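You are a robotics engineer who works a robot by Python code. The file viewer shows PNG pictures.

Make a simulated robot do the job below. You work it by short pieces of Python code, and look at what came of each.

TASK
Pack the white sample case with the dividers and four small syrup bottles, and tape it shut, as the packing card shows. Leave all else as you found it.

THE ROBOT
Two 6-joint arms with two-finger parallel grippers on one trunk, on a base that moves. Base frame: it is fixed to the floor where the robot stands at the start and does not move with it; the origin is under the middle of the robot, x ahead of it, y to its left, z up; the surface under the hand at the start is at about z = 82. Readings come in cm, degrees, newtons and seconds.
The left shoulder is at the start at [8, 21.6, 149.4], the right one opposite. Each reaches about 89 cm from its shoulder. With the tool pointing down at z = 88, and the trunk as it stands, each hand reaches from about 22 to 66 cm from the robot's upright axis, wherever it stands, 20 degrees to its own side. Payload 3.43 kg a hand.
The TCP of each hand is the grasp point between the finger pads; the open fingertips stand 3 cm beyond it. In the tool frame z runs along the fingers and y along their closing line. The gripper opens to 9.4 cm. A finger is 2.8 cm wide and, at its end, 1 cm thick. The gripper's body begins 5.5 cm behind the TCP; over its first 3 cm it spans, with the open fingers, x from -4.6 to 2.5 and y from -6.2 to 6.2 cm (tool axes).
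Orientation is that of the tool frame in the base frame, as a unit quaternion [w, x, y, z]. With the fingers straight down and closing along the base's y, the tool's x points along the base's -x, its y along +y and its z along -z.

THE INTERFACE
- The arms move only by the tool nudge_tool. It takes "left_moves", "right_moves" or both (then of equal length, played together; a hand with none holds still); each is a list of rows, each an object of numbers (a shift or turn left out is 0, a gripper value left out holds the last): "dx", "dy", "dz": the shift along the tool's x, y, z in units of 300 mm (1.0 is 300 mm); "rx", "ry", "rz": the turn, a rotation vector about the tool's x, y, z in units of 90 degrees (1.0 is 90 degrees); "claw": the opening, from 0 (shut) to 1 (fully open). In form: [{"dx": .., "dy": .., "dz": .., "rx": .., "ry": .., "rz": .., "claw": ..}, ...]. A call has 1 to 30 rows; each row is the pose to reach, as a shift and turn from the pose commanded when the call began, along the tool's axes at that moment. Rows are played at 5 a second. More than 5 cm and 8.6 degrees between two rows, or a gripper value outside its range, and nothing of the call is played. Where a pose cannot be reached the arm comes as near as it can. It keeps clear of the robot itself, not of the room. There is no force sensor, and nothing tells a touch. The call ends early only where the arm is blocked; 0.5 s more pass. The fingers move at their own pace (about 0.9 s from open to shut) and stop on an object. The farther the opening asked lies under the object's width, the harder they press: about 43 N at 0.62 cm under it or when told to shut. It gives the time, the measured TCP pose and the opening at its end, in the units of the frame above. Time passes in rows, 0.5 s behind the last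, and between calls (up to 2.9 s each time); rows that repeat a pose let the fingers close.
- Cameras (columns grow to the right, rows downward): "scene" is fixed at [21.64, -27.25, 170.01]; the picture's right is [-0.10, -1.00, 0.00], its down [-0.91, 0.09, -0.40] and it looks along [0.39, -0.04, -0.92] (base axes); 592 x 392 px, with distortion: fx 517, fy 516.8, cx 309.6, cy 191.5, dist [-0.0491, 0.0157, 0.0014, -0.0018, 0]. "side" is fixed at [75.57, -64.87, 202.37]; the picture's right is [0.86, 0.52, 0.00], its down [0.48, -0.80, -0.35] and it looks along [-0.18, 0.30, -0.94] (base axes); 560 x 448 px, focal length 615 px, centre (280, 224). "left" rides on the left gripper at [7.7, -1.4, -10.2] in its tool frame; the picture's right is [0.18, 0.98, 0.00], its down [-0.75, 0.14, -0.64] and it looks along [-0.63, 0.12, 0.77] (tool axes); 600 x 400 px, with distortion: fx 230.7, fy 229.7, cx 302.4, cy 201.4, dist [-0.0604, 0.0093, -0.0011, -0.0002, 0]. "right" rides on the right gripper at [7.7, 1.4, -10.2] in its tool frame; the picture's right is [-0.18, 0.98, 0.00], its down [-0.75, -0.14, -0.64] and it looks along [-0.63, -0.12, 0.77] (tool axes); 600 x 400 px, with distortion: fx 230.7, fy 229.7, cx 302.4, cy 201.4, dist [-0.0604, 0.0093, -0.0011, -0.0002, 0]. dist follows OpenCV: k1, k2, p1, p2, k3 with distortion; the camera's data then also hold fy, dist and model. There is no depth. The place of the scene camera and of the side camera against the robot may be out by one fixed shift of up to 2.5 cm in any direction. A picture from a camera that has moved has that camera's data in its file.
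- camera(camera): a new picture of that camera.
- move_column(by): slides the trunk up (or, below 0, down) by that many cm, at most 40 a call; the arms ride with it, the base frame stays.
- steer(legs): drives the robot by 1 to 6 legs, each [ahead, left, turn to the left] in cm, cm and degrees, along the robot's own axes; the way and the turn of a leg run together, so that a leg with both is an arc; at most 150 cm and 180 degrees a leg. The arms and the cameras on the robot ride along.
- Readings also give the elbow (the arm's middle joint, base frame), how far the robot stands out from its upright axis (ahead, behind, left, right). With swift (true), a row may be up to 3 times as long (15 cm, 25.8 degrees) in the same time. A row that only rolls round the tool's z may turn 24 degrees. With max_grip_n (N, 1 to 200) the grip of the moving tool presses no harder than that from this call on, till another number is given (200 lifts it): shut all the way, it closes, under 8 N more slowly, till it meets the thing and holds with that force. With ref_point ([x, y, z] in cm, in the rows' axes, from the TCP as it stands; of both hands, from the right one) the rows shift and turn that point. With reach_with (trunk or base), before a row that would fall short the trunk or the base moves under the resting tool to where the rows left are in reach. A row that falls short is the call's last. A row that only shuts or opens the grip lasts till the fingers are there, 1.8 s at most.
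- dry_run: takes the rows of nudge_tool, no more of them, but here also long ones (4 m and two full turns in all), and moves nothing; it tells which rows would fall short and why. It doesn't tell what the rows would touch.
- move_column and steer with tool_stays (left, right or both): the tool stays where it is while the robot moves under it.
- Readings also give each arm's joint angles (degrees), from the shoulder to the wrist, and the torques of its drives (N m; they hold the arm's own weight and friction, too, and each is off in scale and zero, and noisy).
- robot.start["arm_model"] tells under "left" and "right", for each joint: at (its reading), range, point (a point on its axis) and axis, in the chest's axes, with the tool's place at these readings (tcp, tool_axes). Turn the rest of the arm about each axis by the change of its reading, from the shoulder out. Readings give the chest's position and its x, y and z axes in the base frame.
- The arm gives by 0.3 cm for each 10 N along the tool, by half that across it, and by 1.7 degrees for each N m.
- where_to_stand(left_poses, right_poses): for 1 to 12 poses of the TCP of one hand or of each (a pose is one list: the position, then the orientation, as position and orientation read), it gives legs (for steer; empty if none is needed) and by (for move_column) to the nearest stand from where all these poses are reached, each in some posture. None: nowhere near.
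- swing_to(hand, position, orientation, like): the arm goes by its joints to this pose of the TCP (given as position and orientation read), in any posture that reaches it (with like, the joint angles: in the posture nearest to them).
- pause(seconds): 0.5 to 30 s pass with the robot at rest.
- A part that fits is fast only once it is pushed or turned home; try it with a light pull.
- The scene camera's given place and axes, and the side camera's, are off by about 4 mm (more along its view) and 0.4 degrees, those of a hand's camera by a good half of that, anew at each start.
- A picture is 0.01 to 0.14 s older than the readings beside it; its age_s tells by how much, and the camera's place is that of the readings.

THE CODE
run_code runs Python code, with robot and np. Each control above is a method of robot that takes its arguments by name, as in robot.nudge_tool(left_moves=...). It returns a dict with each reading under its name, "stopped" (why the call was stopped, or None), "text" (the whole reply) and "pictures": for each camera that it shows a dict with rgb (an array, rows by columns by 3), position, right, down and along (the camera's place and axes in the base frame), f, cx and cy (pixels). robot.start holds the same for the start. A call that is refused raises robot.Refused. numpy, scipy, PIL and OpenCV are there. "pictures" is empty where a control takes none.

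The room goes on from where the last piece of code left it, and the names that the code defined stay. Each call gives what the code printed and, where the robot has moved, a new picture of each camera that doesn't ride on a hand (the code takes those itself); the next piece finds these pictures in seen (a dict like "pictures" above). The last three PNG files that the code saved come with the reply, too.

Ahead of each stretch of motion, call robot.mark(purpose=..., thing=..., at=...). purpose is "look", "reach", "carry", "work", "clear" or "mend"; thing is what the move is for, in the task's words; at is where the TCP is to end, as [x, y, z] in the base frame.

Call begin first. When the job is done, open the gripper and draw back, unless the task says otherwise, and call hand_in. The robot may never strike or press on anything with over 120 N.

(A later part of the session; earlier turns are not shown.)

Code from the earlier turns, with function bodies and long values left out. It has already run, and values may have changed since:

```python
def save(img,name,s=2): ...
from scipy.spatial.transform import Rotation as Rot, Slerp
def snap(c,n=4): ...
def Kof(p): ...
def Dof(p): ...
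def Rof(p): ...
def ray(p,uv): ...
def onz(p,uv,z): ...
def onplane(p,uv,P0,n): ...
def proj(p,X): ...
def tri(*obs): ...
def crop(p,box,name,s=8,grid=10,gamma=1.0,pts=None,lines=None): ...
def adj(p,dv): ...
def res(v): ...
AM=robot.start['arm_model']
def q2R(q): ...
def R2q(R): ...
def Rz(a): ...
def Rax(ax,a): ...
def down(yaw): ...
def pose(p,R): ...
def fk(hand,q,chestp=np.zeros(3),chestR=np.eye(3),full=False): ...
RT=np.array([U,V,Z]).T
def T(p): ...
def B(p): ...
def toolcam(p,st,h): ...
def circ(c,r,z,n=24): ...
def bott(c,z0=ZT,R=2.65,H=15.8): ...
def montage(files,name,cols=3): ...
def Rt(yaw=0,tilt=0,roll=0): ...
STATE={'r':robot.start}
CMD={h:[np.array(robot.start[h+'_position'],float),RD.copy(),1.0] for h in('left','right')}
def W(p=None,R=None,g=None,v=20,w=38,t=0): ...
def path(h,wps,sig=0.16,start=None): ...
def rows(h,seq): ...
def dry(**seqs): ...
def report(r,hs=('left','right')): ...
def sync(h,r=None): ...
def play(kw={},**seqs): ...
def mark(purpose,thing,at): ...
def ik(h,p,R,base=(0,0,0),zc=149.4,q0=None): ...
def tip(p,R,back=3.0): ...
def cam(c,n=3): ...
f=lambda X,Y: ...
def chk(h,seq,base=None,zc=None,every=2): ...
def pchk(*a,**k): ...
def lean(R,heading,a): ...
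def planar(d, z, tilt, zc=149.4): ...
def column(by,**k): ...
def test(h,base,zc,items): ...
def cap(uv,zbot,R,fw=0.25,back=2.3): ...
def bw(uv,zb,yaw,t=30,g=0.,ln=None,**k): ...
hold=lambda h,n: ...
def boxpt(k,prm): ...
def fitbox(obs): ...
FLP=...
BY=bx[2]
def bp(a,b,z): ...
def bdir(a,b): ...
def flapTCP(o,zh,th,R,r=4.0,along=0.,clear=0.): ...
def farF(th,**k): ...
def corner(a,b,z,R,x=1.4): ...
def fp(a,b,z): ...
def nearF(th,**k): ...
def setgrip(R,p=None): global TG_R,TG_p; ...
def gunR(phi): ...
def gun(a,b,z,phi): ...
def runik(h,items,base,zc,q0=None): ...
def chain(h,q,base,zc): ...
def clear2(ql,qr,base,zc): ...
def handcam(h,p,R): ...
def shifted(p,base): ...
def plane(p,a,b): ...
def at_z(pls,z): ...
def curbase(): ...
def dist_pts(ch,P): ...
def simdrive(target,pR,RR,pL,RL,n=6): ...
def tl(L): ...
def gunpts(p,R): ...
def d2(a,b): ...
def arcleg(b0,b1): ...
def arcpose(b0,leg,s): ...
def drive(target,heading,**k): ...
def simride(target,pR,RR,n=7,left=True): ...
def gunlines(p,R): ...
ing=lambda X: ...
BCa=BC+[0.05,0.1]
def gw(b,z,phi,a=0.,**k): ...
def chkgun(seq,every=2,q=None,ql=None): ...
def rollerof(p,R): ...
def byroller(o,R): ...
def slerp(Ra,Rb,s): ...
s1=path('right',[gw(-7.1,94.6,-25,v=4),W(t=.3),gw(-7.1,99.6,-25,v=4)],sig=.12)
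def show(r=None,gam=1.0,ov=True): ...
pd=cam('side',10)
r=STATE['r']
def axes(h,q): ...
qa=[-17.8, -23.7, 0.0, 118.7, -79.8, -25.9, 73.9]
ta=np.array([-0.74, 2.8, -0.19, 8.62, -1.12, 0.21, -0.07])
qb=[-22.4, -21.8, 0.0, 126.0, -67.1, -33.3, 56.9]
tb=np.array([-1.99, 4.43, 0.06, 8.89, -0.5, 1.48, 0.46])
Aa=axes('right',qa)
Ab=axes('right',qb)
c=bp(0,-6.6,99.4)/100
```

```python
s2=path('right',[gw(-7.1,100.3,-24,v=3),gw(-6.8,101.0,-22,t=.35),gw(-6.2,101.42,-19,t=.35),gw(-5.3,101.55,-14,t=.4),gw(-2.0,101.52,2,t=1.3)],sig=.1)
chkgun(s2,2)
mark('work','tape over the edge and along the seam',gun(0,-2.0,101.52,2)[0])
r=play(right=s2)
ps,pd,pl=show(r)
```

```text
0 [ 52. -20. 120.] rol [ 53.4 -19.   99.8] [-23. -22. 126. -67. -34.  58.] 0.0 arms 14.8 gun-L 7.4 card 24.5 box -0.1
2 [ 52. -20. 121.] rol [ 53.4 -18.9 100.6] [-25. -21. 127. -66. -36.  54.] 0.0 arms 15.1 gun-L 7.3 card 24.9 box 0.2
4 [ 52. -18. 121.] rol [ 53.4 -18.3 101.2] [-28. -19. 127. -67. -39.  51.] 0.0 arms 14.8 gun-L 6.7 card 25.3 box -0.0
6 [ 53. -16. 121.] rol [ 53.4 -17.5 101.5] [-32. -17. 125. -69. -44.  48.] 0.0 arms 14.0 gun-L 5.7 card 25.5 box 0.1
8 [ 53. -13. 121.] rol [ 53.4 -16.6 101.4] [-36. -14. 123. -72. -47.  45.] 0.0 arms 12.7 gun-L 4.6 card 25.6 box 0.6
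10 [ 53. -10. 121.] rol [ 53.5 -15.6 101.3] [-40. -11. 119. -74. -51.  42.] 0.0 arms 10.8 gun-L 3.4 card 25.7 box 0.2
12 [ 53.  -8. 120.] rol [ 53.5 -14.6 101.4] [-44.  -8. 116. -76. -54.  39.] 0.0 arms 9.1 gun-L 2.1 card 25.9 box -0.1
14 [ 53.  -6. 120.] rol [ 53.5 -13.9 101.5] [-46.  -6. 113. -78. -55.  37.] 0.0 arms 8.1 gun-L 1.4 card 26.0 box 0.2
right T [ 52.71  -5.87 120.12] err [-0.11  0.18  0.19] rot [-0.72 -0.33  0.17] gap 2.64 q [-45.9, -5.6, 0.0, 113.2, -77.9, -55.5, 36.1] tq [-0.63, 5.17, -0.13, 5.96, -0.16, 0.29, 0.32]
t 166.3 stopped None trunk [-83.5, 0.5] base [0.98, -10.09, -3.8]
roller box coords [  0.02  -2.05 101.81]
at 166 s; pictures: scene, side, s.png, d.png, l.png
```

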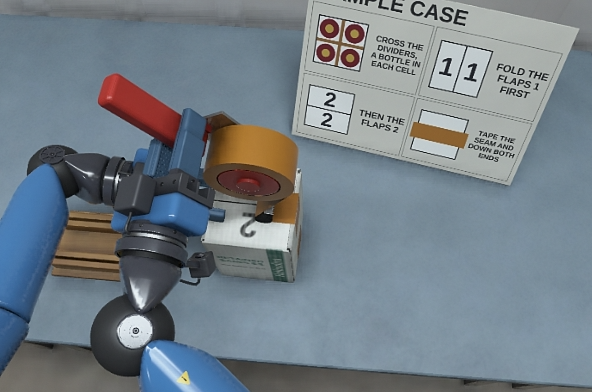

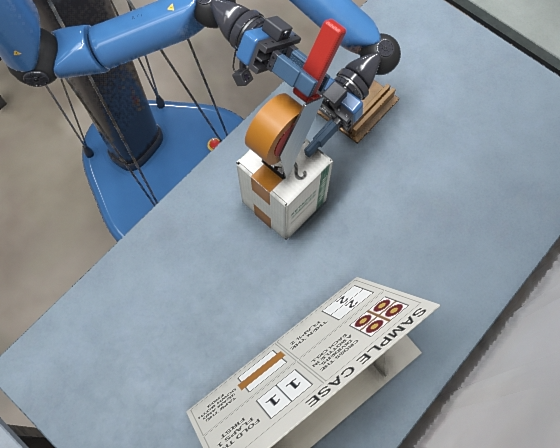

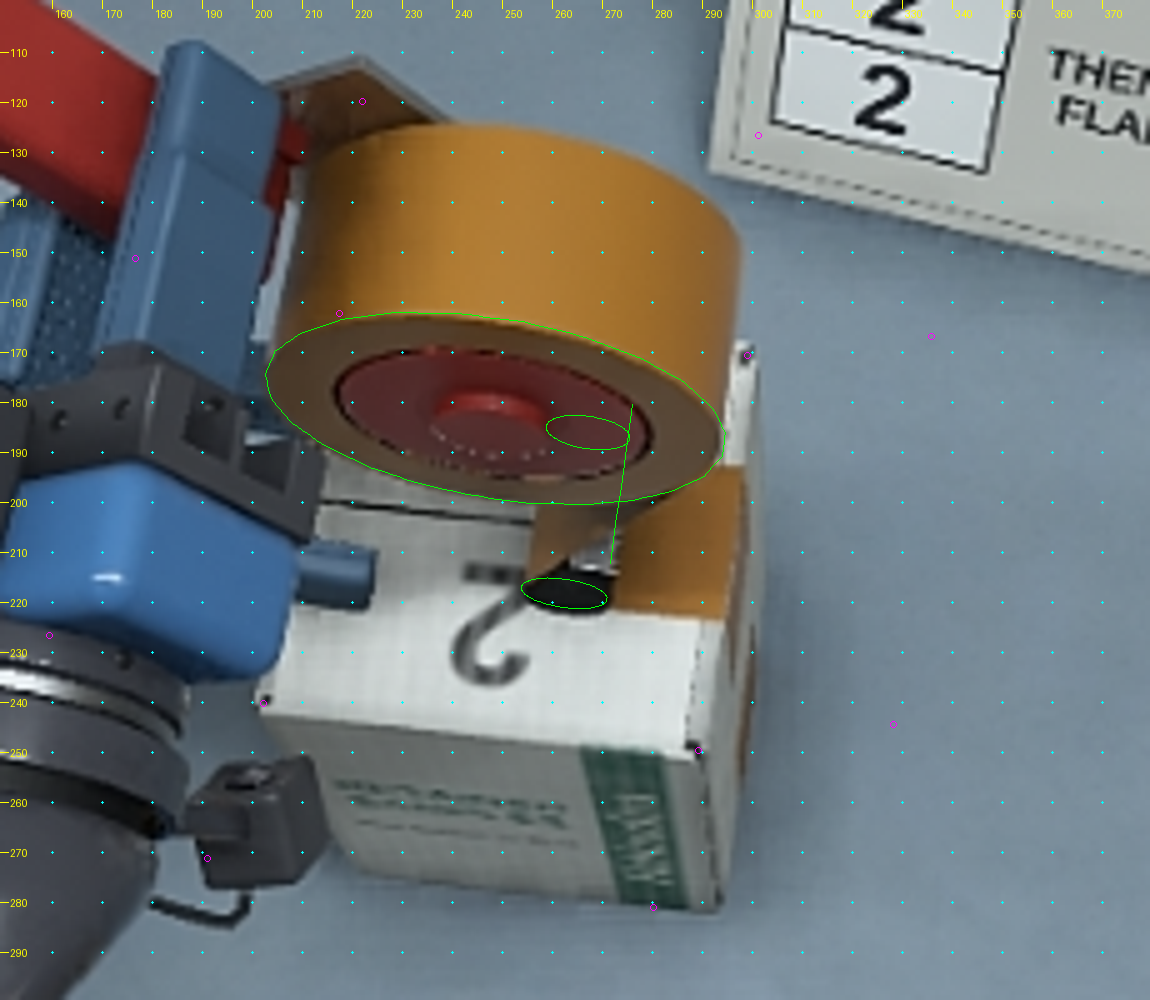

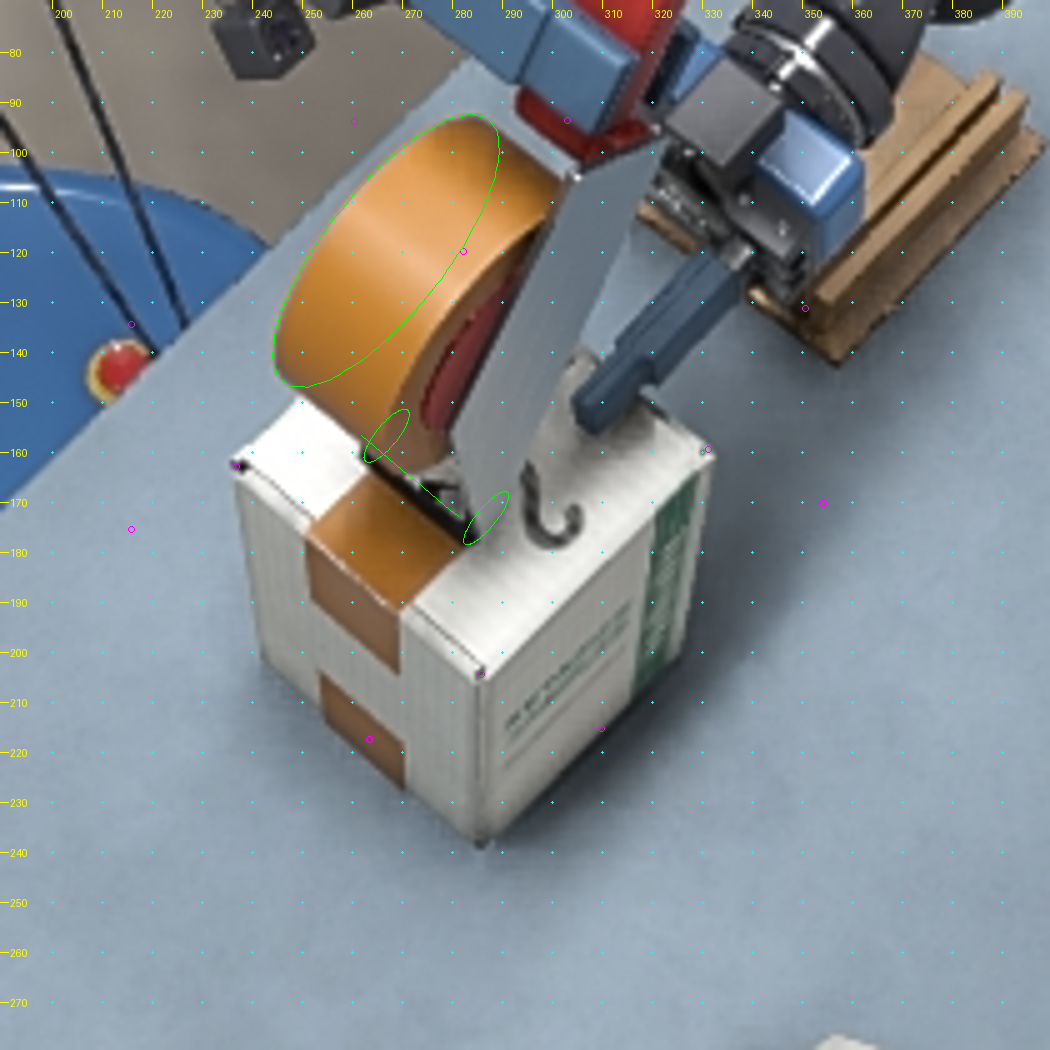

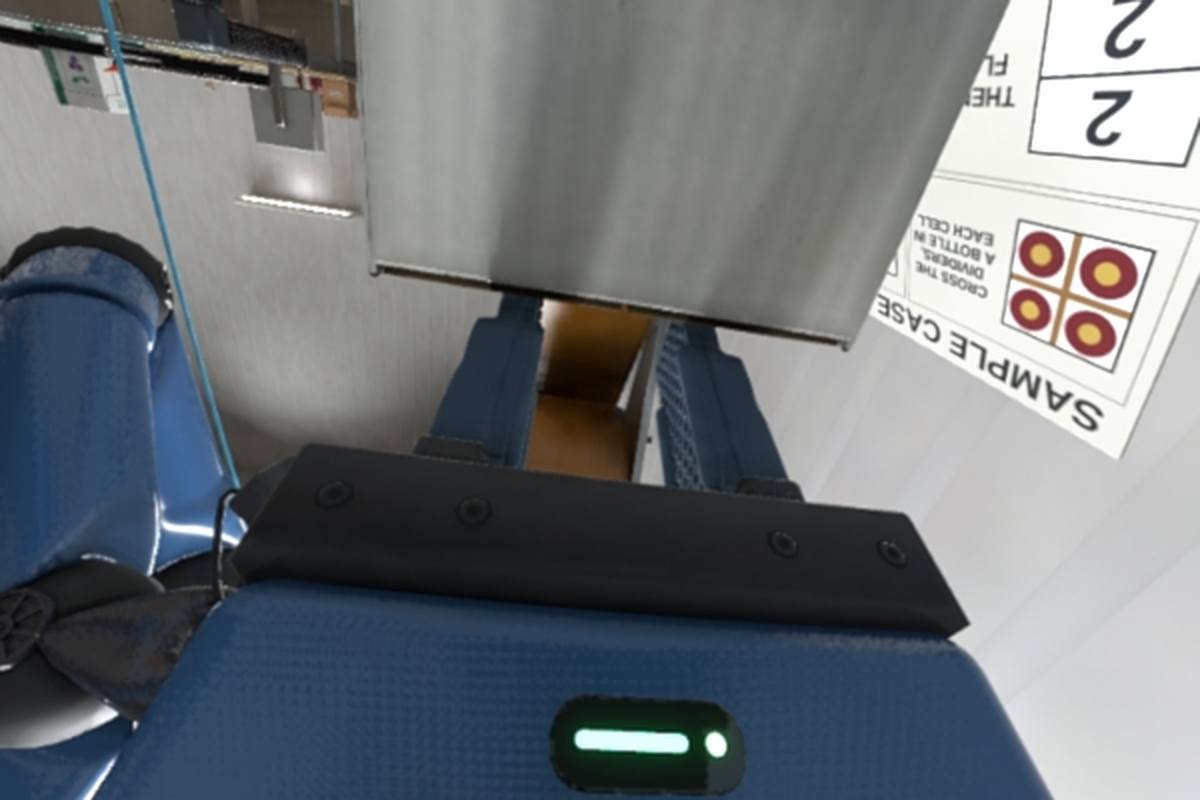

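```python
pL=T(CMD['left'][0]); RL0=CMD['left'][1]
sL=path('left',[W(pL+[0,0.8,0.9],v=8),W(pL+[.3,14,1.5],v=24),W((55,35,104),Rt(-92,62),v=24)],sig=.12)
s3=path('right',[W(t=.5),gw(2,101.52,18,t=1.1),gw(5.0,101.52,32,t=.9),gw(5.95,101.45,36,t=.4),gw(6.75,101.0,38,t=.4),gw(7.15,100.2,38,t=.4),gw(7.15,96.2,30,t=1.2)],sig=.1)
print(len(sL),len(s3))
base,zc=curbase(); b=B([base[0],base[1],0]); q=np.array(STATE['r']['left_joint angles']); QL=[]
for P,R_,g in sL:
    q,e=ik('left',P,R_,(b[0],b[1],base[2]),zc,q); QL.append(q.copy()); print(np.round(T(P),1),np.round(q),round(e,2))
chkgun(s3,2,ql=QL)
dry(left=sL,right=s3)
pd=cam('side',1)
for uv in[(445,0),(560,70),(368,0)]: print(uv,T(onz(pd,uv,82.3)),T(onz(pd,uv,0)))
```

```text
12 26
[ 53.7  -5.7 102.5] [  -4.   21.    0.   53.   80.  -91. -106.] 0.0
[ 53.7  -4.1 103.1] [  -2.   21.    0.   55.   79.  -93. -105.] 0.0
[ 53.8   0.  103.5] [   3.   22.    0.   54.   78.  -98. -106.] 0.0
[ 53.9   4.3 103.7] [   8.   24.    0.   51.   76. -102. -108.] 0.0
[ 54.    8.5 103.8] [  13.   27.    0.   47.   74. -106. -110.] 0.0
[ 54.2  13.3 103.9] [  17.   31.    0.   43.   69. -109. -113.] 0.0
[ 54.4  17.5 103.9] [  21.   35.    0.   37.   64. -111. -117.] 0.0
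[ 54.5  21.8 103.9] [  25.   42.    0.   26.   58. -111. -124.] 0.0
[ 54.7  26.  103.9] [  28.   50.    0.   12.   52. -107. -131.] 0.52
[ 54.8  30.3 104. ] [  31.   52.    0.   12.   48. -106. -132.] 1.49
[ 55.   34.1 104. ] [  34.   54.    0.   12.   44. -105. -134.] 2.44
[ 55.  35. 104.] [  34.   54.    0.   12.   44. -104. -134.] 2.68
0 [ 53.  -6. 120.] rol [ 53.5 -13.9 101.5] [-45.  -6. 113. -77. -55.  37.] 0.0 arms 8.1 gun-L 1.4 card 26.0 box 0.2
2 [ 53.  -6. 120.] rol [ 53.5 -13.9 101.5] [-45.  -5. 113. -78. -55.  37.] 0.0 arms 10.3 gun-L 6.8 card 26.0 box 0.2
4 [ 53.  -3. 119.] rol [ 53.6 -12.7 101.4] [-48.  -2. 108. -80. -57.  34.] 0.0 arms 11.3 gun-L 12.4 card 26.1 box 0.3
6 [ 53.   0. 118.] rol [ 53.6 -11.2 101.4] [-51.   2. 101. -82. -60.  32.] 0.0 arms 12.8 gun-L 17.6 card 26.3 box 0.0
8 [ 53.   3. 117.] rol [ 53.6  -9.8 101.5] [-53.   6.  94. -84. -62.  29.] 0.0 arms 17.7 gun-L 19.9 card 26.6 box 0.3
10 [ 53.   6. 115.] rol [ 53.7  -8.5 101.4] [-55.  10.  87. -87. -63.  28.] 0.0 arms 19.5 gun-L 20.7 card 26.8 box -0.0
12 [ 53.   9. 114.] rol [ 53.7  -7.1 101.5] [-57.  14.  78. -89. -65.  26.] 0.0 arms 18.3 gun-L 17.3 card 27.2 box 0.2
14 [ 53.  11. 113.] rol [ 53.7  -6.1 101.4] [-58.  17.  71. -91. -66.  26.] 0.0 arms 16.3 gun-L 14.5 card 27.5 box 0.2
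16 [ 53.  12. 111.] rol [ 53.8  -5.3 101.1] [-58.  20.  66. -92. -66.  27.] 0.0 arms 14.9 gun-L 12.6 card 27.5 box -0.0
18 [ 53.  12. 111.] rol [ 53.8  -4.8 100.3] [-59.  21.  62. -93. -67.  29.] 0.0 arms 14.1 gun-L 11.6 card 27.3 box 0.1
20 [ 53.  12. 110.] rol [53.8 -4.8 99. ] [-59.  21.  62. -93. -67.  33.] 0.0 arms 14.3 gun-L 11.8 card 26.7 box -0.3
22 [ 53.  11. 109.] rol [53.8 -4.8 97.7] [-58.  20.  62. -94. -66.  36.] 0.0 arms 14.6 gun-L 12.2 card 26.1 box -0.2
24 [ 53.  11. 109.] rol [53.8 -4.8 96.4] [-58.  19.  62. -94. -66.  39.] 0.0 arms 15.0 gun-L 12.7 card 25.5 box 0.5
25 [ 53.  11. 109.] rol [53.8 -4.8 96.2] [-58.  19.  62. -94. -66.  40.] 0.0 arms 15.0 gun-L 12.8 card 25.4 box 0.5
26 rows: left hand would fall short: row 9, 10, 11, 12, 13, 14, 15, 16, 17, 18, 19, 20, 21, 22, 23, 24, 25, 26 (row 9: the arm is stretched; short by 2.7 cm and 2.0 degrees; the last pose is in reach with the trunk moved by -10.0 cm; with reach_with the robot looks for a place from which the rows are in reach)
right hand would fall short: row 13, 14, 15, 16, 17, 18, 19, 20, 21, 22, 23, 24, 25, 26 (row 13: the arm would meet the robot's body; short by 0.5 cm and 1.0 degrees; no clear posture reaches the last pose from here; it does with the base 0.0 cm ahead and 10.0 to the left; with reach_with the robot looks for a place from which the rows are in reach)
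(445, 0) [48.49 52.55 82.3 ] [ 22.3  123.31   0.  ]
(560, 70) [79.9  53.68 82.3 ] [ 75.36 125.22   0.  ]
(368, 0) [34.57 40.42 82.3 ] [ -1.2  102.83   0.  ]
at 166 s; pictures: scene, side
```

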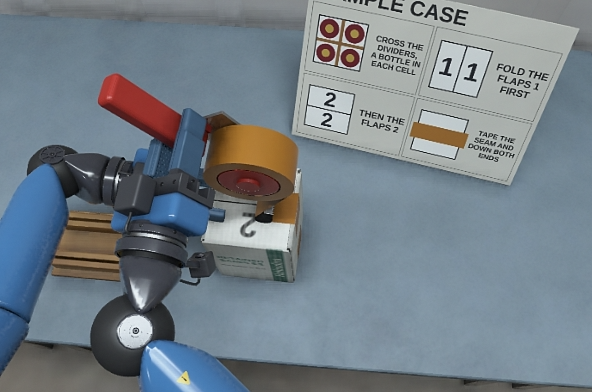

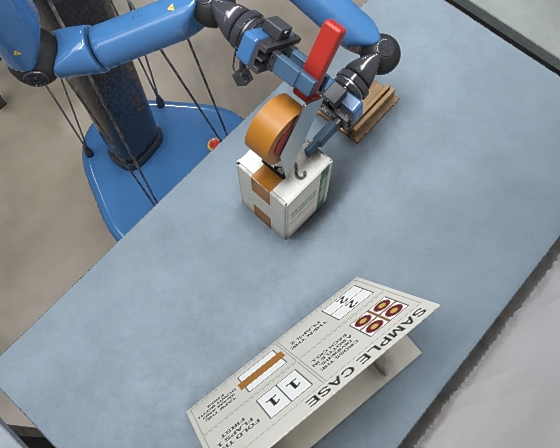

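```python
def emu(seq,tgt):
    base,zc=curbase(); b0=B([base[0],base[1],0]); b1=B([tgt[0],tgt[1],0]); D=Rz(base[2]-tgt[2])
    return [(D@(P-b1)+b0,D@R_,g) for P,R_,g in seq]
def wp(k): return (k['p'],k['R'],k['g'] if k['g'] is not None else 0.)
test=[wp(gw(*x)) for x in[(-2,101.5,2),(2,101.5,20),(5,101.5,38),(6.75,101,48),(7.15,100,50),(7.15,96,45),(7.8,95,20),(8,93.7,-10),(14,96,-10),(14,105,0)]]
for tgt in[(2.6,0,-3.8),(2.6,3,-3.8),(4,0,6),(4,3,6),(6,4,12),(8,5,15)]:
    r_=robot.dry_run(right_moves=rows('right',emu(test,tgt))); 
    b=B([tgt[0],tgt[1],0]); q=np.array(STATE['r']['right_joint angles']); qs=[]
    for P,R_,g in test:
        q,e=ik('right',P,R_,(b[0],b[1],tgt[2]),150.4,q); qs.append(np.round(q[[0,1,3,5]]).astype(int).tolist())
    print(tgt,r_['text'][:200]); print('   ',qs)
```

```text
(2.6, 0, -3.8) right hand would fall short: row 5, 6 (row 5: the arm would meet the other arm; short by 1.8 cm and 2.0 degrees; another posture of the arm reaches the last pose; with reach_with the robot looks for a
    [[-31, -17, 123, -42], [-45, -7, 108, -54], [-51, 3, 89, -59], [-54, 8, 76, -62], [-54, 10, 71, -62], [-54, 10, 66, -63], [-50, 1, 88, -58], [-41, -11, 106, -49], [-48, -3, 103, -56], [-51, 3, 110, -61]]
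(2.6, 3, -3.8) every row is in reach
    [[-26, -20, 125, -36], [-41, -10, 111, -50], [-49, -1, 94, -57], [-51, 4, 81, -59], [-52, 5, 76, -60], [-51, 6, 72, -60], [-48, -3, 92, -55], [-36, -14, 109, -44], [-44, -7, 107, -53], [-48, -1, 115, -59]]
(4, 0, 6) every row is in reach
    [[-25, -25, 129, -45], [-40, -14, 114, -58], [-47, -4, 97, -64], [-49, 1, 84, -67], [-49, 3, 79, -67], [-49, 3, 75, -67], [-46, -5, 95, -63], [-36, -18, 112, -54], [-43, -10, 110, -61], [-46, -3, 117, -66]]
(4, 3, 6) every row is in reach
    [[-18, -28, 131, -38], [-36, -18, 118, -55], [-44, -8, 101, -62], [-47, -3, 89, -64], [-47, -1, 84, -65], [-47, -1, 80, -65], [-43, -10, 99, -61], [-31, -22, 115, -49], [-40, -14, 113, -58], [-43, -7, 122, -64]]
(6, 4, 12) every row is in reach
    [[-13, -37, 135, -37], [-34, -25, 123, -58], [-42, -14, 106, -66], [-45, -9, 95, -69], [-46, -8, 91, -69], [-45, -7, 86, -69], [-41, -16, 105, -65], [-29, -29, 119, -52], [-38, -21, 118, -62], [-42, -14, 127, -68]]
(8, 5, 15) every row is in reach
    [[-10, -43, 137, -37], [-36, -30, 126, -63], [-44, -19, 110, -71], [-46, -13, 99, -73], [-47, -12, 94, -73], [-46, -12, 90, -73], [-43, -20, 108, -70], [-30, -34, 122, -57], [-40, -26, 121, -67], [-43, -19, 131, -71]]
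at 166 s; pictures: scene, side
```

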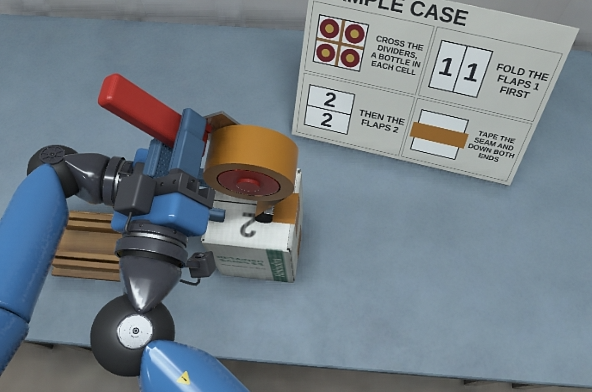

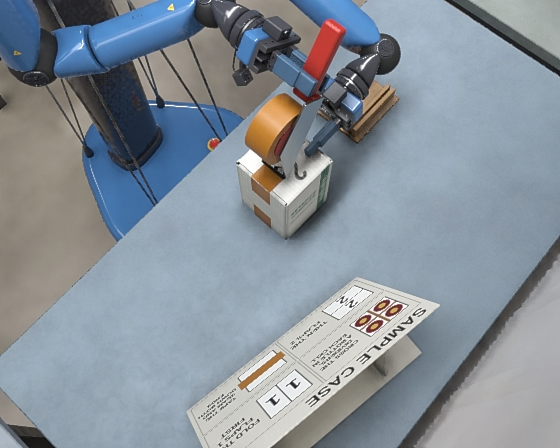

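```python
CMD0={h:[CMD[h][0].copy(),CMD[h][1].copy(),CMD[h][2]] for h in CMD}
mark('work','tape along the seam: base shifts left under the resting tape gun',T(CMD['right'][0]))
r=drive((2.6,1.0),-3.8,tool_stays='both')
print(STATE['r']['text'])
for h in CMD: CMD[h]=[CMD0[h][0].copy(),CMD0[h][1].copy(),CMD0[h][2]]
report(STATE['r'])
ps,pd,pl=show()
```

```text
leg [1.3506444475287456, 10.592407967520089, 0.059049161055658494]
left T [ 53.63  -5.8  102.53] err [-0.08  0.14  0.2 ] rot [-0.11  0.   -0.11] gap 3.96 q [-17.2, 22.4, 0.0, 51.7, 83.1, -78.4, -104.4] tq [-0.22, 16.62, -0.01, 5.59, 1.04, -0.62, -0.04]
right T [ 52.61  -5.71 120.21] err [-0.21  0.33  0.28] rot [-0.7  -0.48  0.21] gap 2.64 q [-30.2, -17.9, 0.0, 124.0, -71.1, -40.6, 32.8] tq [-0.44, 1.3, 0.16, 5.58, 0.0, 0.13, 0.33]
t 169.4 stopped None trunk [-83.5, 0.5] base [2.5, 0.72, -3.6]
base ((np.float64(2.7058750290547118), np.float64(1.0609619819475922), np.float64(-3.7614770444755883)), 150.5) .9978, -0.0002], [-0.0002, 0.0002, 1.0]]
time: 169.4
left_position: [51.78, -15.11, 102.53]
left_orientation: [0.407, 0.593, 0.483, -0.5]
left_finger_gap: 3.96
left_joint angles: [-17.2, 22.4, 0.0, 51.7, 83.1, -78.4, -104.4]
left_joint torques: [-0.22, 16.62, -0.01, 5.59, 1.04, -0.62, -0.04]
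left_elbow: [27.82, 15.46, 118.35]
right_position: [50.79, -14.85, 120.21]
right_orientation: [0.658, -0.129, 0.692, -0.267]
right_finger_gap: 2.64
right_joint angles: [-30.2, -17.9, 0.0, 124.0, -71.1, -40.6, 32.8]
right_joint torques: [-0.44, 1.3, 0.16, 5.58, 0.0, 0.13, 0.33]
right_elbow: [2.35, -24.82, 114.62]
trunk travel left (down, up): [-83.5, 0.5]
robot x, y, heading: [2.5, 0.72, -3.6]
stands out: [57.6, 38.9, 33.7, 32.8]
chest position: [2.85, 0.57, 150.5]
chest axes: [[0.9978, -0.0656, 0.0002], [0.0656, 0.9978, -0.0002], [-0.0002, 0.0002, 1.0]]
left T [ 53.63  -5.8  102.53] err [-0.08  0.14  0.2 ] rot [-0.11  0.   -0.11] gap 3.96 q [-17.2, 22.4, 0.0, 51.7, 83.1, -78.4, -104.4] tq [-0.22, 16.62, -0.01, 5.59, 1.04, -0.62, -0.04]
right T [ 52.61  -5.71 120.21] err [-0.21  0.33  0.28] rot [-0.7  -0.48  0.21] gap 2.64 q [-30.2, -17.9, 0.0, 124.0, -71.1, -40.6, 32.8] tq [-0.44, 1.3, 0.16, 5.58, 0.0, 0.13, 0.33]
t 169.4 stopped None trunk [-83.5, 0.5] base [2.5, 0.72, -3.6]
roller box coords [ -0.03  -1.89 101.9 ]
at 169 s; pictures: scene, side, s.png, d.png, l.png
```

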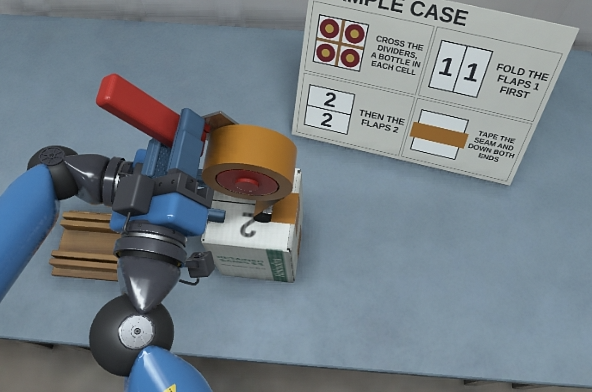

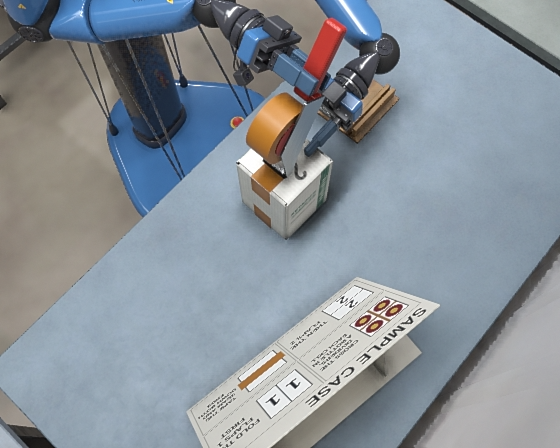

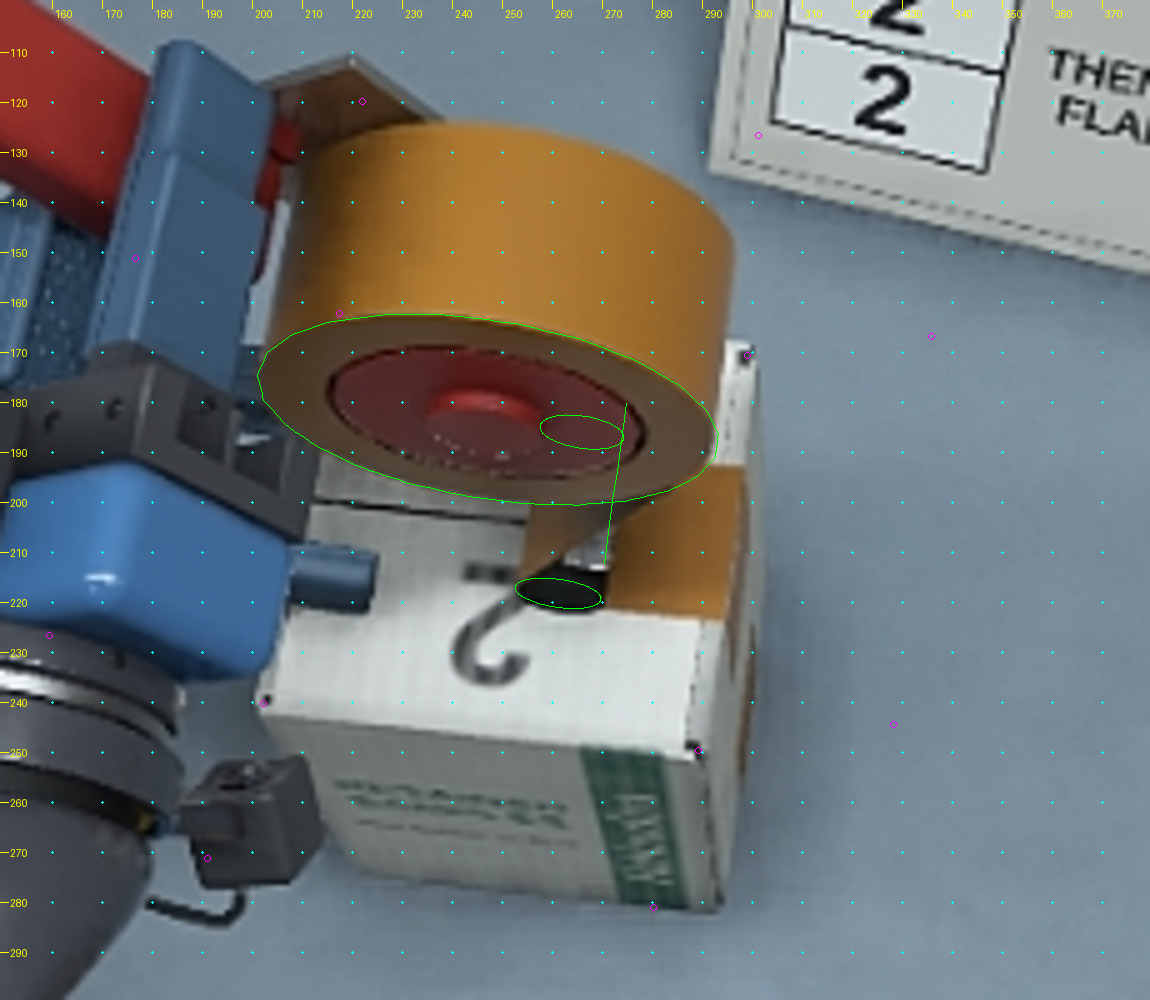

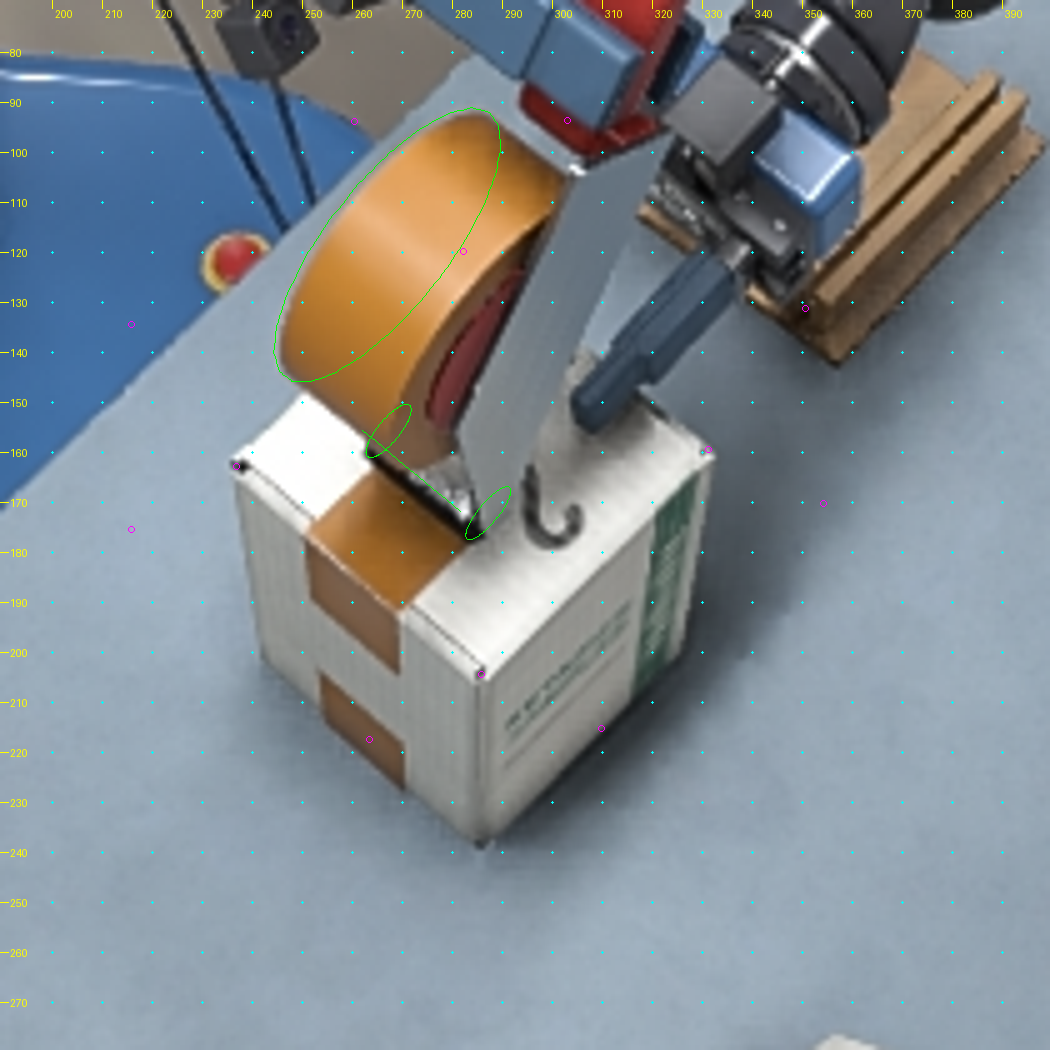

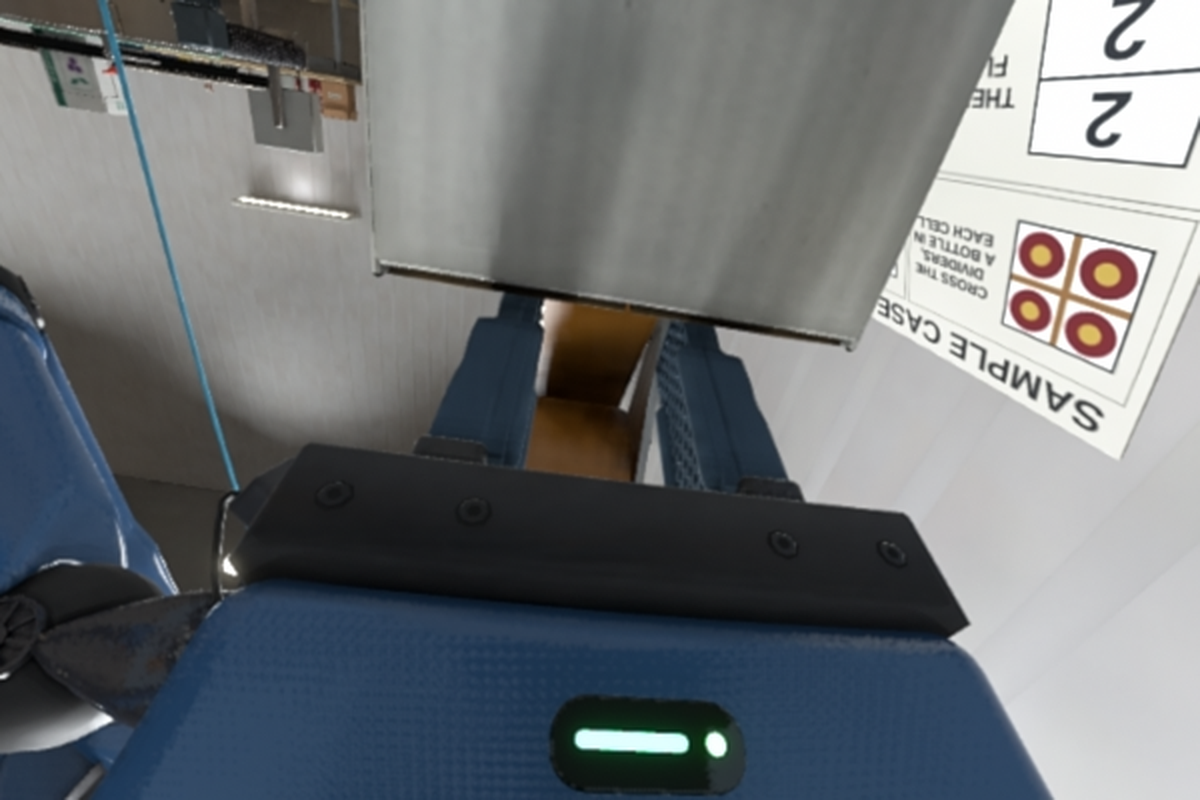

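```python
CMD['right'][0]=CMD0['right'][0]+B([-0.1,0.15,0.09]); CMD['left'][0]=CMD0['left'][0]+B([-0.1,0.1,0.09])
pL=T(CMD['left'][0])
sL=path('left',[W(pL+[0,0.8,1.0],v=8),W(pL+[0,14,1.8],v=24),W((52,34,105),Rt(-90,58),v=24)],sig=.12)
s3=path('right',[W(t=.5),gw(2,101.5,20,t=1.1),gw(5.0,101.48,36,t=.9),gw(5.95,101.38,41,t=.4),gw(6.75,100.95,44,t=.4),gw(7.15,100.2,45,t=.4),gw(7.15,96.2,34,t=1.2)],sig=.1)
base,zc=curbase(); b=B([base[0],base[1],0]); q=np.array(STATE['r']['left_joint angles']); QL=[]
for P,R_,g in sL:
    q,e=ik('left',P,R_,(b[0],b[1],base[2]),zc,q); QL.append(q.copy())
print(np.round(q),e)
chkgun(s3,3,ql=QL)
_=dry(left=sL,right=s3)
```

```text
[  26.   28.    0.   61.   53. -115. -110.] 0.5889362694984417
0 [ 53.  -6. 120.] rol [ 53.4 -13.8 101.6] [-30. -18. 124. -71. -41.  33.] 0.0 arms 8.0 gun-L 1.4 card 26.2 box 0.2
3 [ 53.  -5. 120.] rol [ 53.4 -13.3 101.5] [-32. -17. 122. -73. -43.  33.] 0.0 arms 11.2 gun-L 10.5 card 26.2 box 0.6
6 [ 53.   0. 118.] rol [ 53.6 -11.2 101.4] [-40. -11. 114. -79. -49.  29.] 0.0 arms 14.5 gun-L 17.7 card 26.3 box 0.0
9 [ 53.   5. 115.] rol [ 53.7  -9.2 101.4] [-46.  -6. 105. -83. -54.  24.] 0.0 arms 18.2 gun-L 21.1 card 26.6 box 0.0
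12 [ 53.  10. 113.] rol [ 53.7  -7.1 101.4] [-50.  -0.  94. -88. -58.  21.] 0.0 arms 15.3 gun-L 15.4 card 27.2 box -0.0
15 [ 53.  12. 110.] rol [ 53.8  -5.7 101.2] [-52.   4.  85. -91. -60.  19.] 0.0 arms 13.5 gun-L 11.1 card 27.5 box -0.0
18 [ 53.  13. 108.] rol [ 53.8  -4.8 100.3] [-53.   6.  79. -93. -61.  21.] 0.0 arms 11.9 gun-L 8.7 card 27.3 box 0.2
21 [ 53.  13. 108.] rol [53.8 -4.8 98.4] [-52.   5.  79. -93. -61.  26.] 0.0 arms 12.5 gun-L 9.6 card 26.4 box -0.1
24 [ 53.  12. 108.] rol [53.8 -4.8 96.4] [-52.   4.  80. -93. -60.  32.] 0.0 arms 13.3 gun-L 10.9 card 25.5 box 0.7
25 [ 53.  12. 108.] rol [53.8 -4.8 96.2] [-52.   4.  80. -93. -60.  33.] 0.0 arms 13.4 gun-L 11.0 card 25.4 box 0.5
26 rows: left hand would fall short: row 10, 11, 12, 13, 14, 15, 16, 17, 18, 19, 20, 21, 22, 23, 24, 25, 26 (row 10: joint 5 at its end (1 is at the shoulder); short by 1.1 cm and 1.0 degrees; no clear posture reaches the last pose from here; it does with the base 0.0 cm ahead and 10.0 to the left; it does with the tool turned by [9.0, -7.0, 9.0] degrees about the base axes; with reach_with the robot looks for a place from which the rows are in reach)
at 169 s; pictures: scene, side
```

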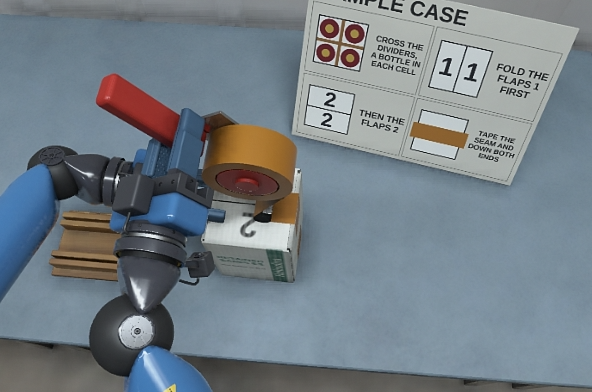

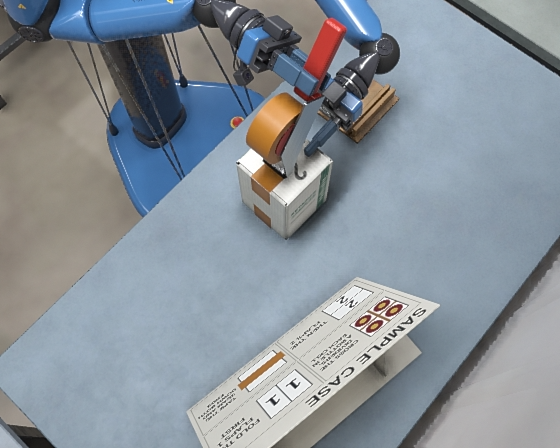

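```python
sL=path('left',[W(pL+[0,0.8,1.0],v=8),W(pL+[0,14,1.8],v=24),W((52,33,104),Rt(-74,62),v=24)],sig=.12)
r_=dry(left=sL,right=s3)
if 'every row is in reach' in r_['text']:
    mark('work','tape along the seam and down the left end of the case',gun(0,7.15,96.2,34)[0])
    r=play(left=sL,right=s3)
    ps,pd,pl=show(r)
```

```text
26 rows: every row is in reach
left T [ 52.11  33.11 103.91] err [ 0.11  0.11 -0.09] rot [-0.22 -0.15 -0.07] gap 3.96 q [28.7, 19.4, 0.0, 70.3, 60.9, -106.6, -99.5] tq [-0.68, 16.2, -0.08, 5.62, 1.0, -0.45, 0.0]
right T [ 53.27  11.64 107.58] err [-0.05 -0.02 -0.08] rot [ 1.17 -0.23  0.36] gap 2.64 q [-51.7, 3.8, 0.0, 80.2, -93.8, -59.5, 34.3] tq [0.28, 8.21, 0.1, 7.11, -2.23, -0.79, -0.43]
t 175.6 stopped None trunk [-83.5, 0.5] base [2.5, 0.72, -3.6]
roller box coords [ 0.09  7.37 95.79]
at 176 s; pictures: scene, side, s.png, d.png, l.png
```

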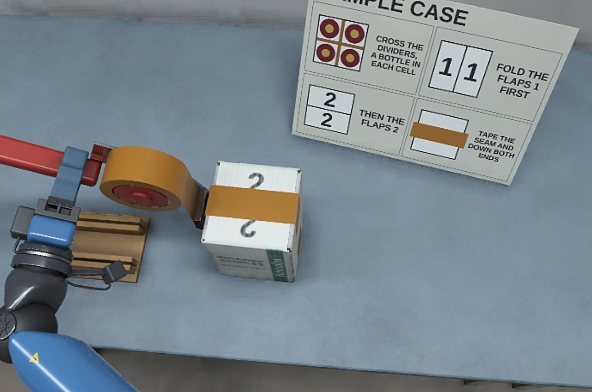

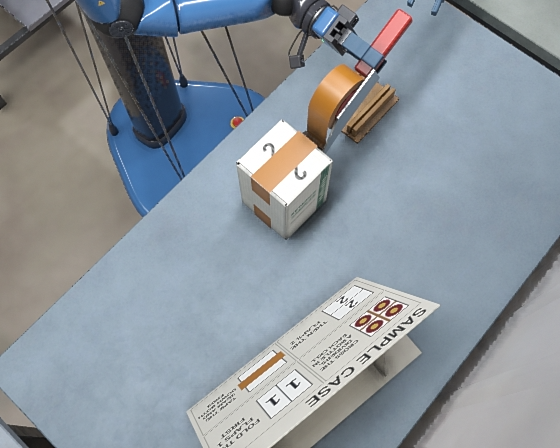

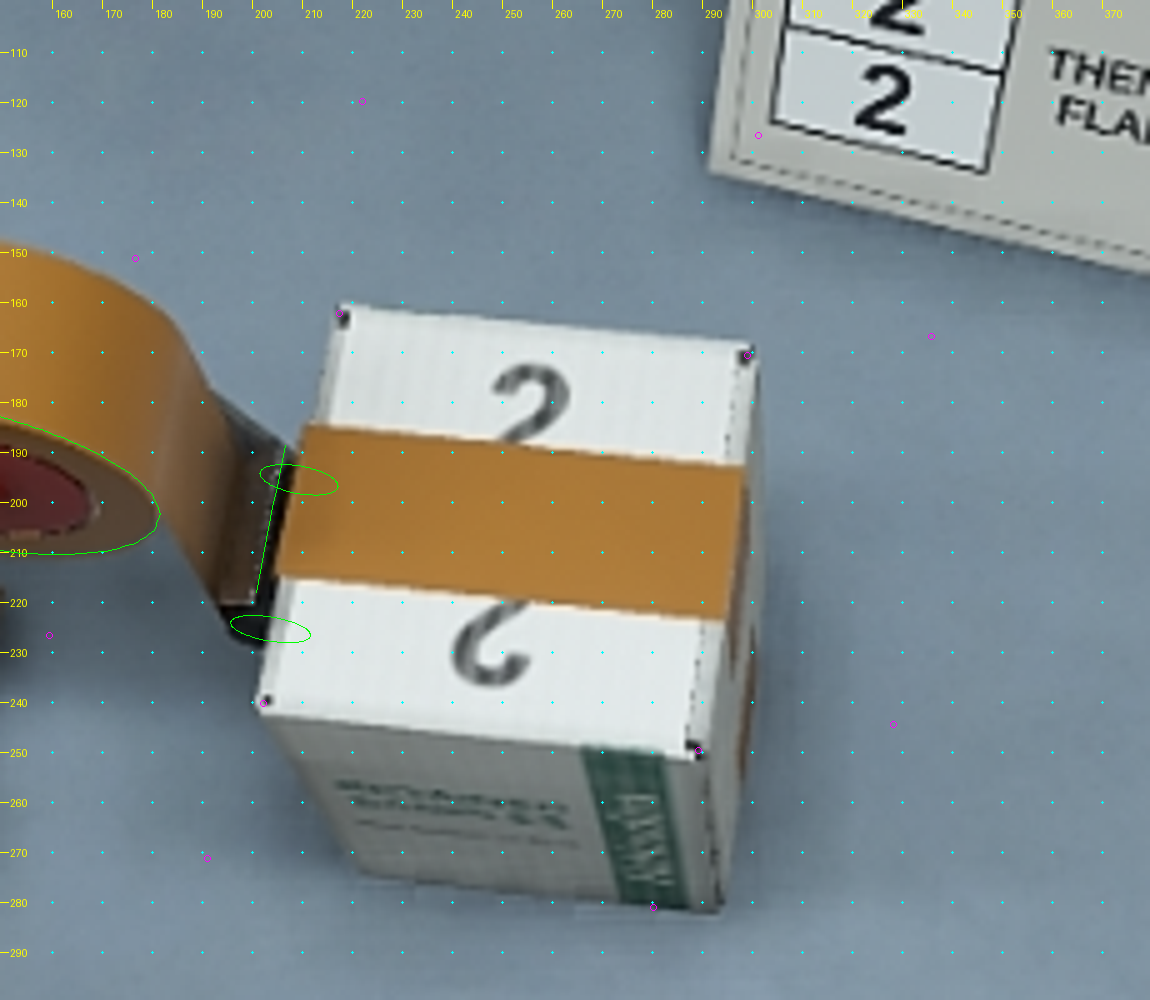

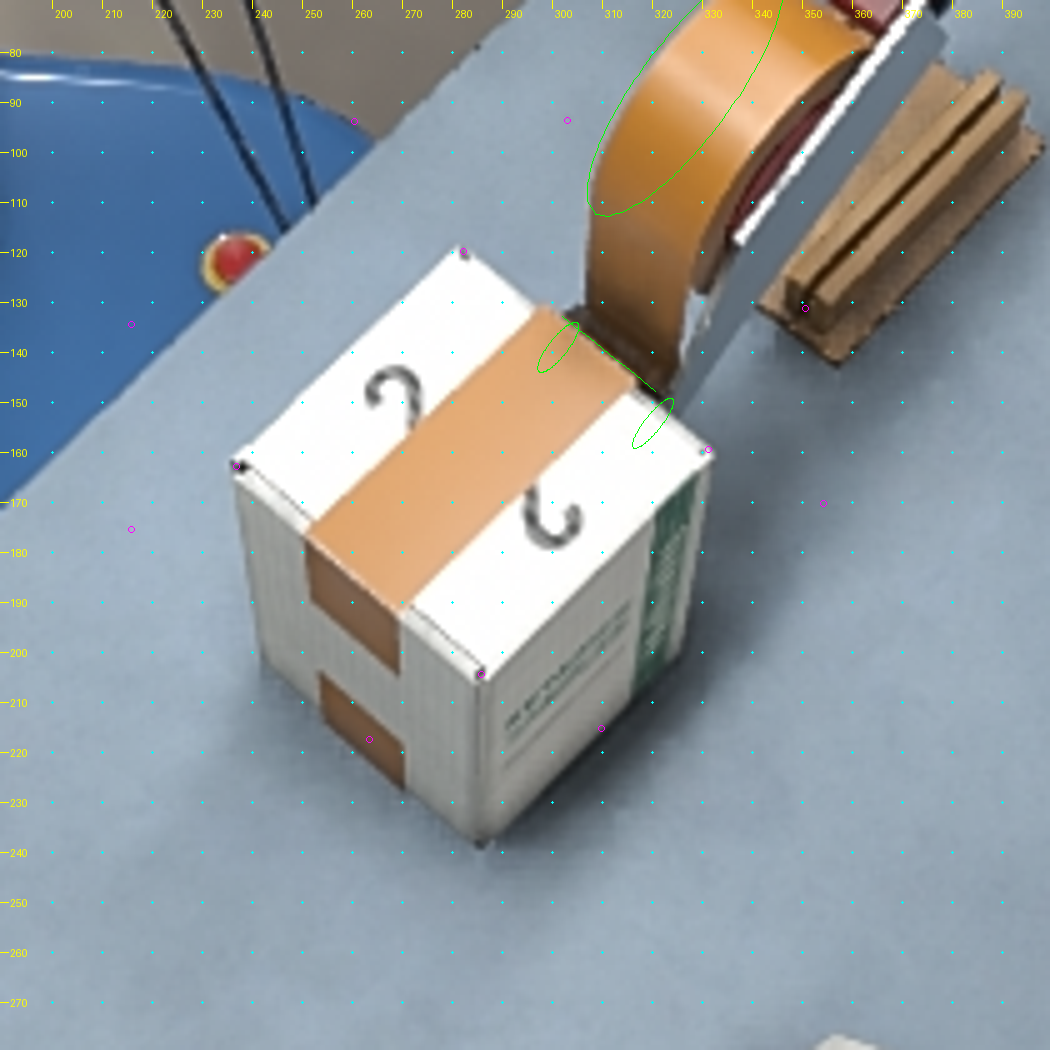

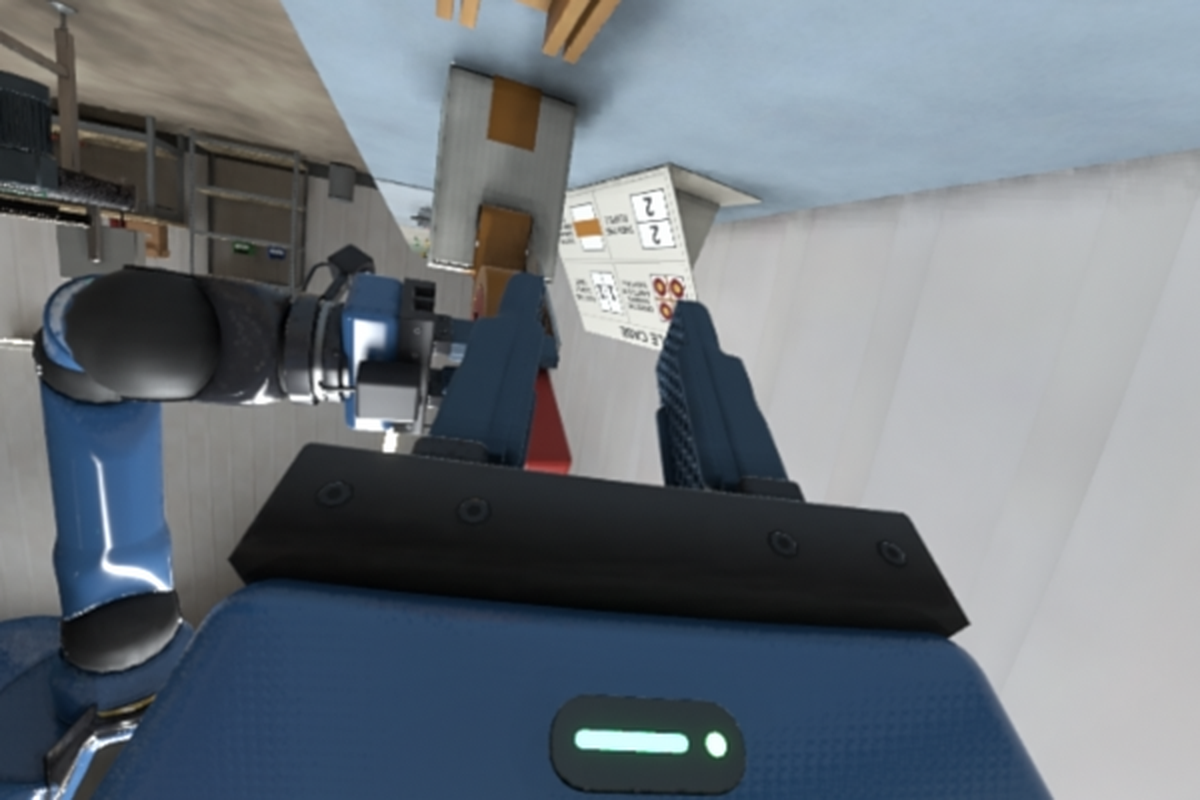

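```python
s4=path('right',[gw(7.8,95.2,29,t=.4),gw(7.9,93.35,13,t=.9),gw(7.4,93.2,4,t=.6),gw(7.45,93.8,-4,t=.6)],sig=.08)
r_=dry(right=s4)
if 'every row is in reach' in r_['text']:
    mark('work','cut the tape with the blade of the tape gun',gun(0,7.45,93.8,-4)[0])
    r=play(right=s4)
    ps,pd,pl=show(r); crop(pl,(190,10,330,190),'l.png',6)
```

```text
14 rows: every row is in reach
right T [ 53.09   1.8  113.42] err [0.06 0.36 0.49] rot [ 0.95 -0.37  0.43] gap 2.64 q [-41.6, -10.1, 0.0, 105.2, -86.2, -49.4, 58.8] tq [3.21, 1.46, 0.19, 5.1, -1.89, -1.94, -0.64]
t 178.8 stopped None trunk [-83.5, 0.5] base [2.5, 0.72, -3.6]
roller box coords [ 0.21  8.14 94.2 ]
at 179 s; pictures: scene, side, s.png, d.png, l.png
```

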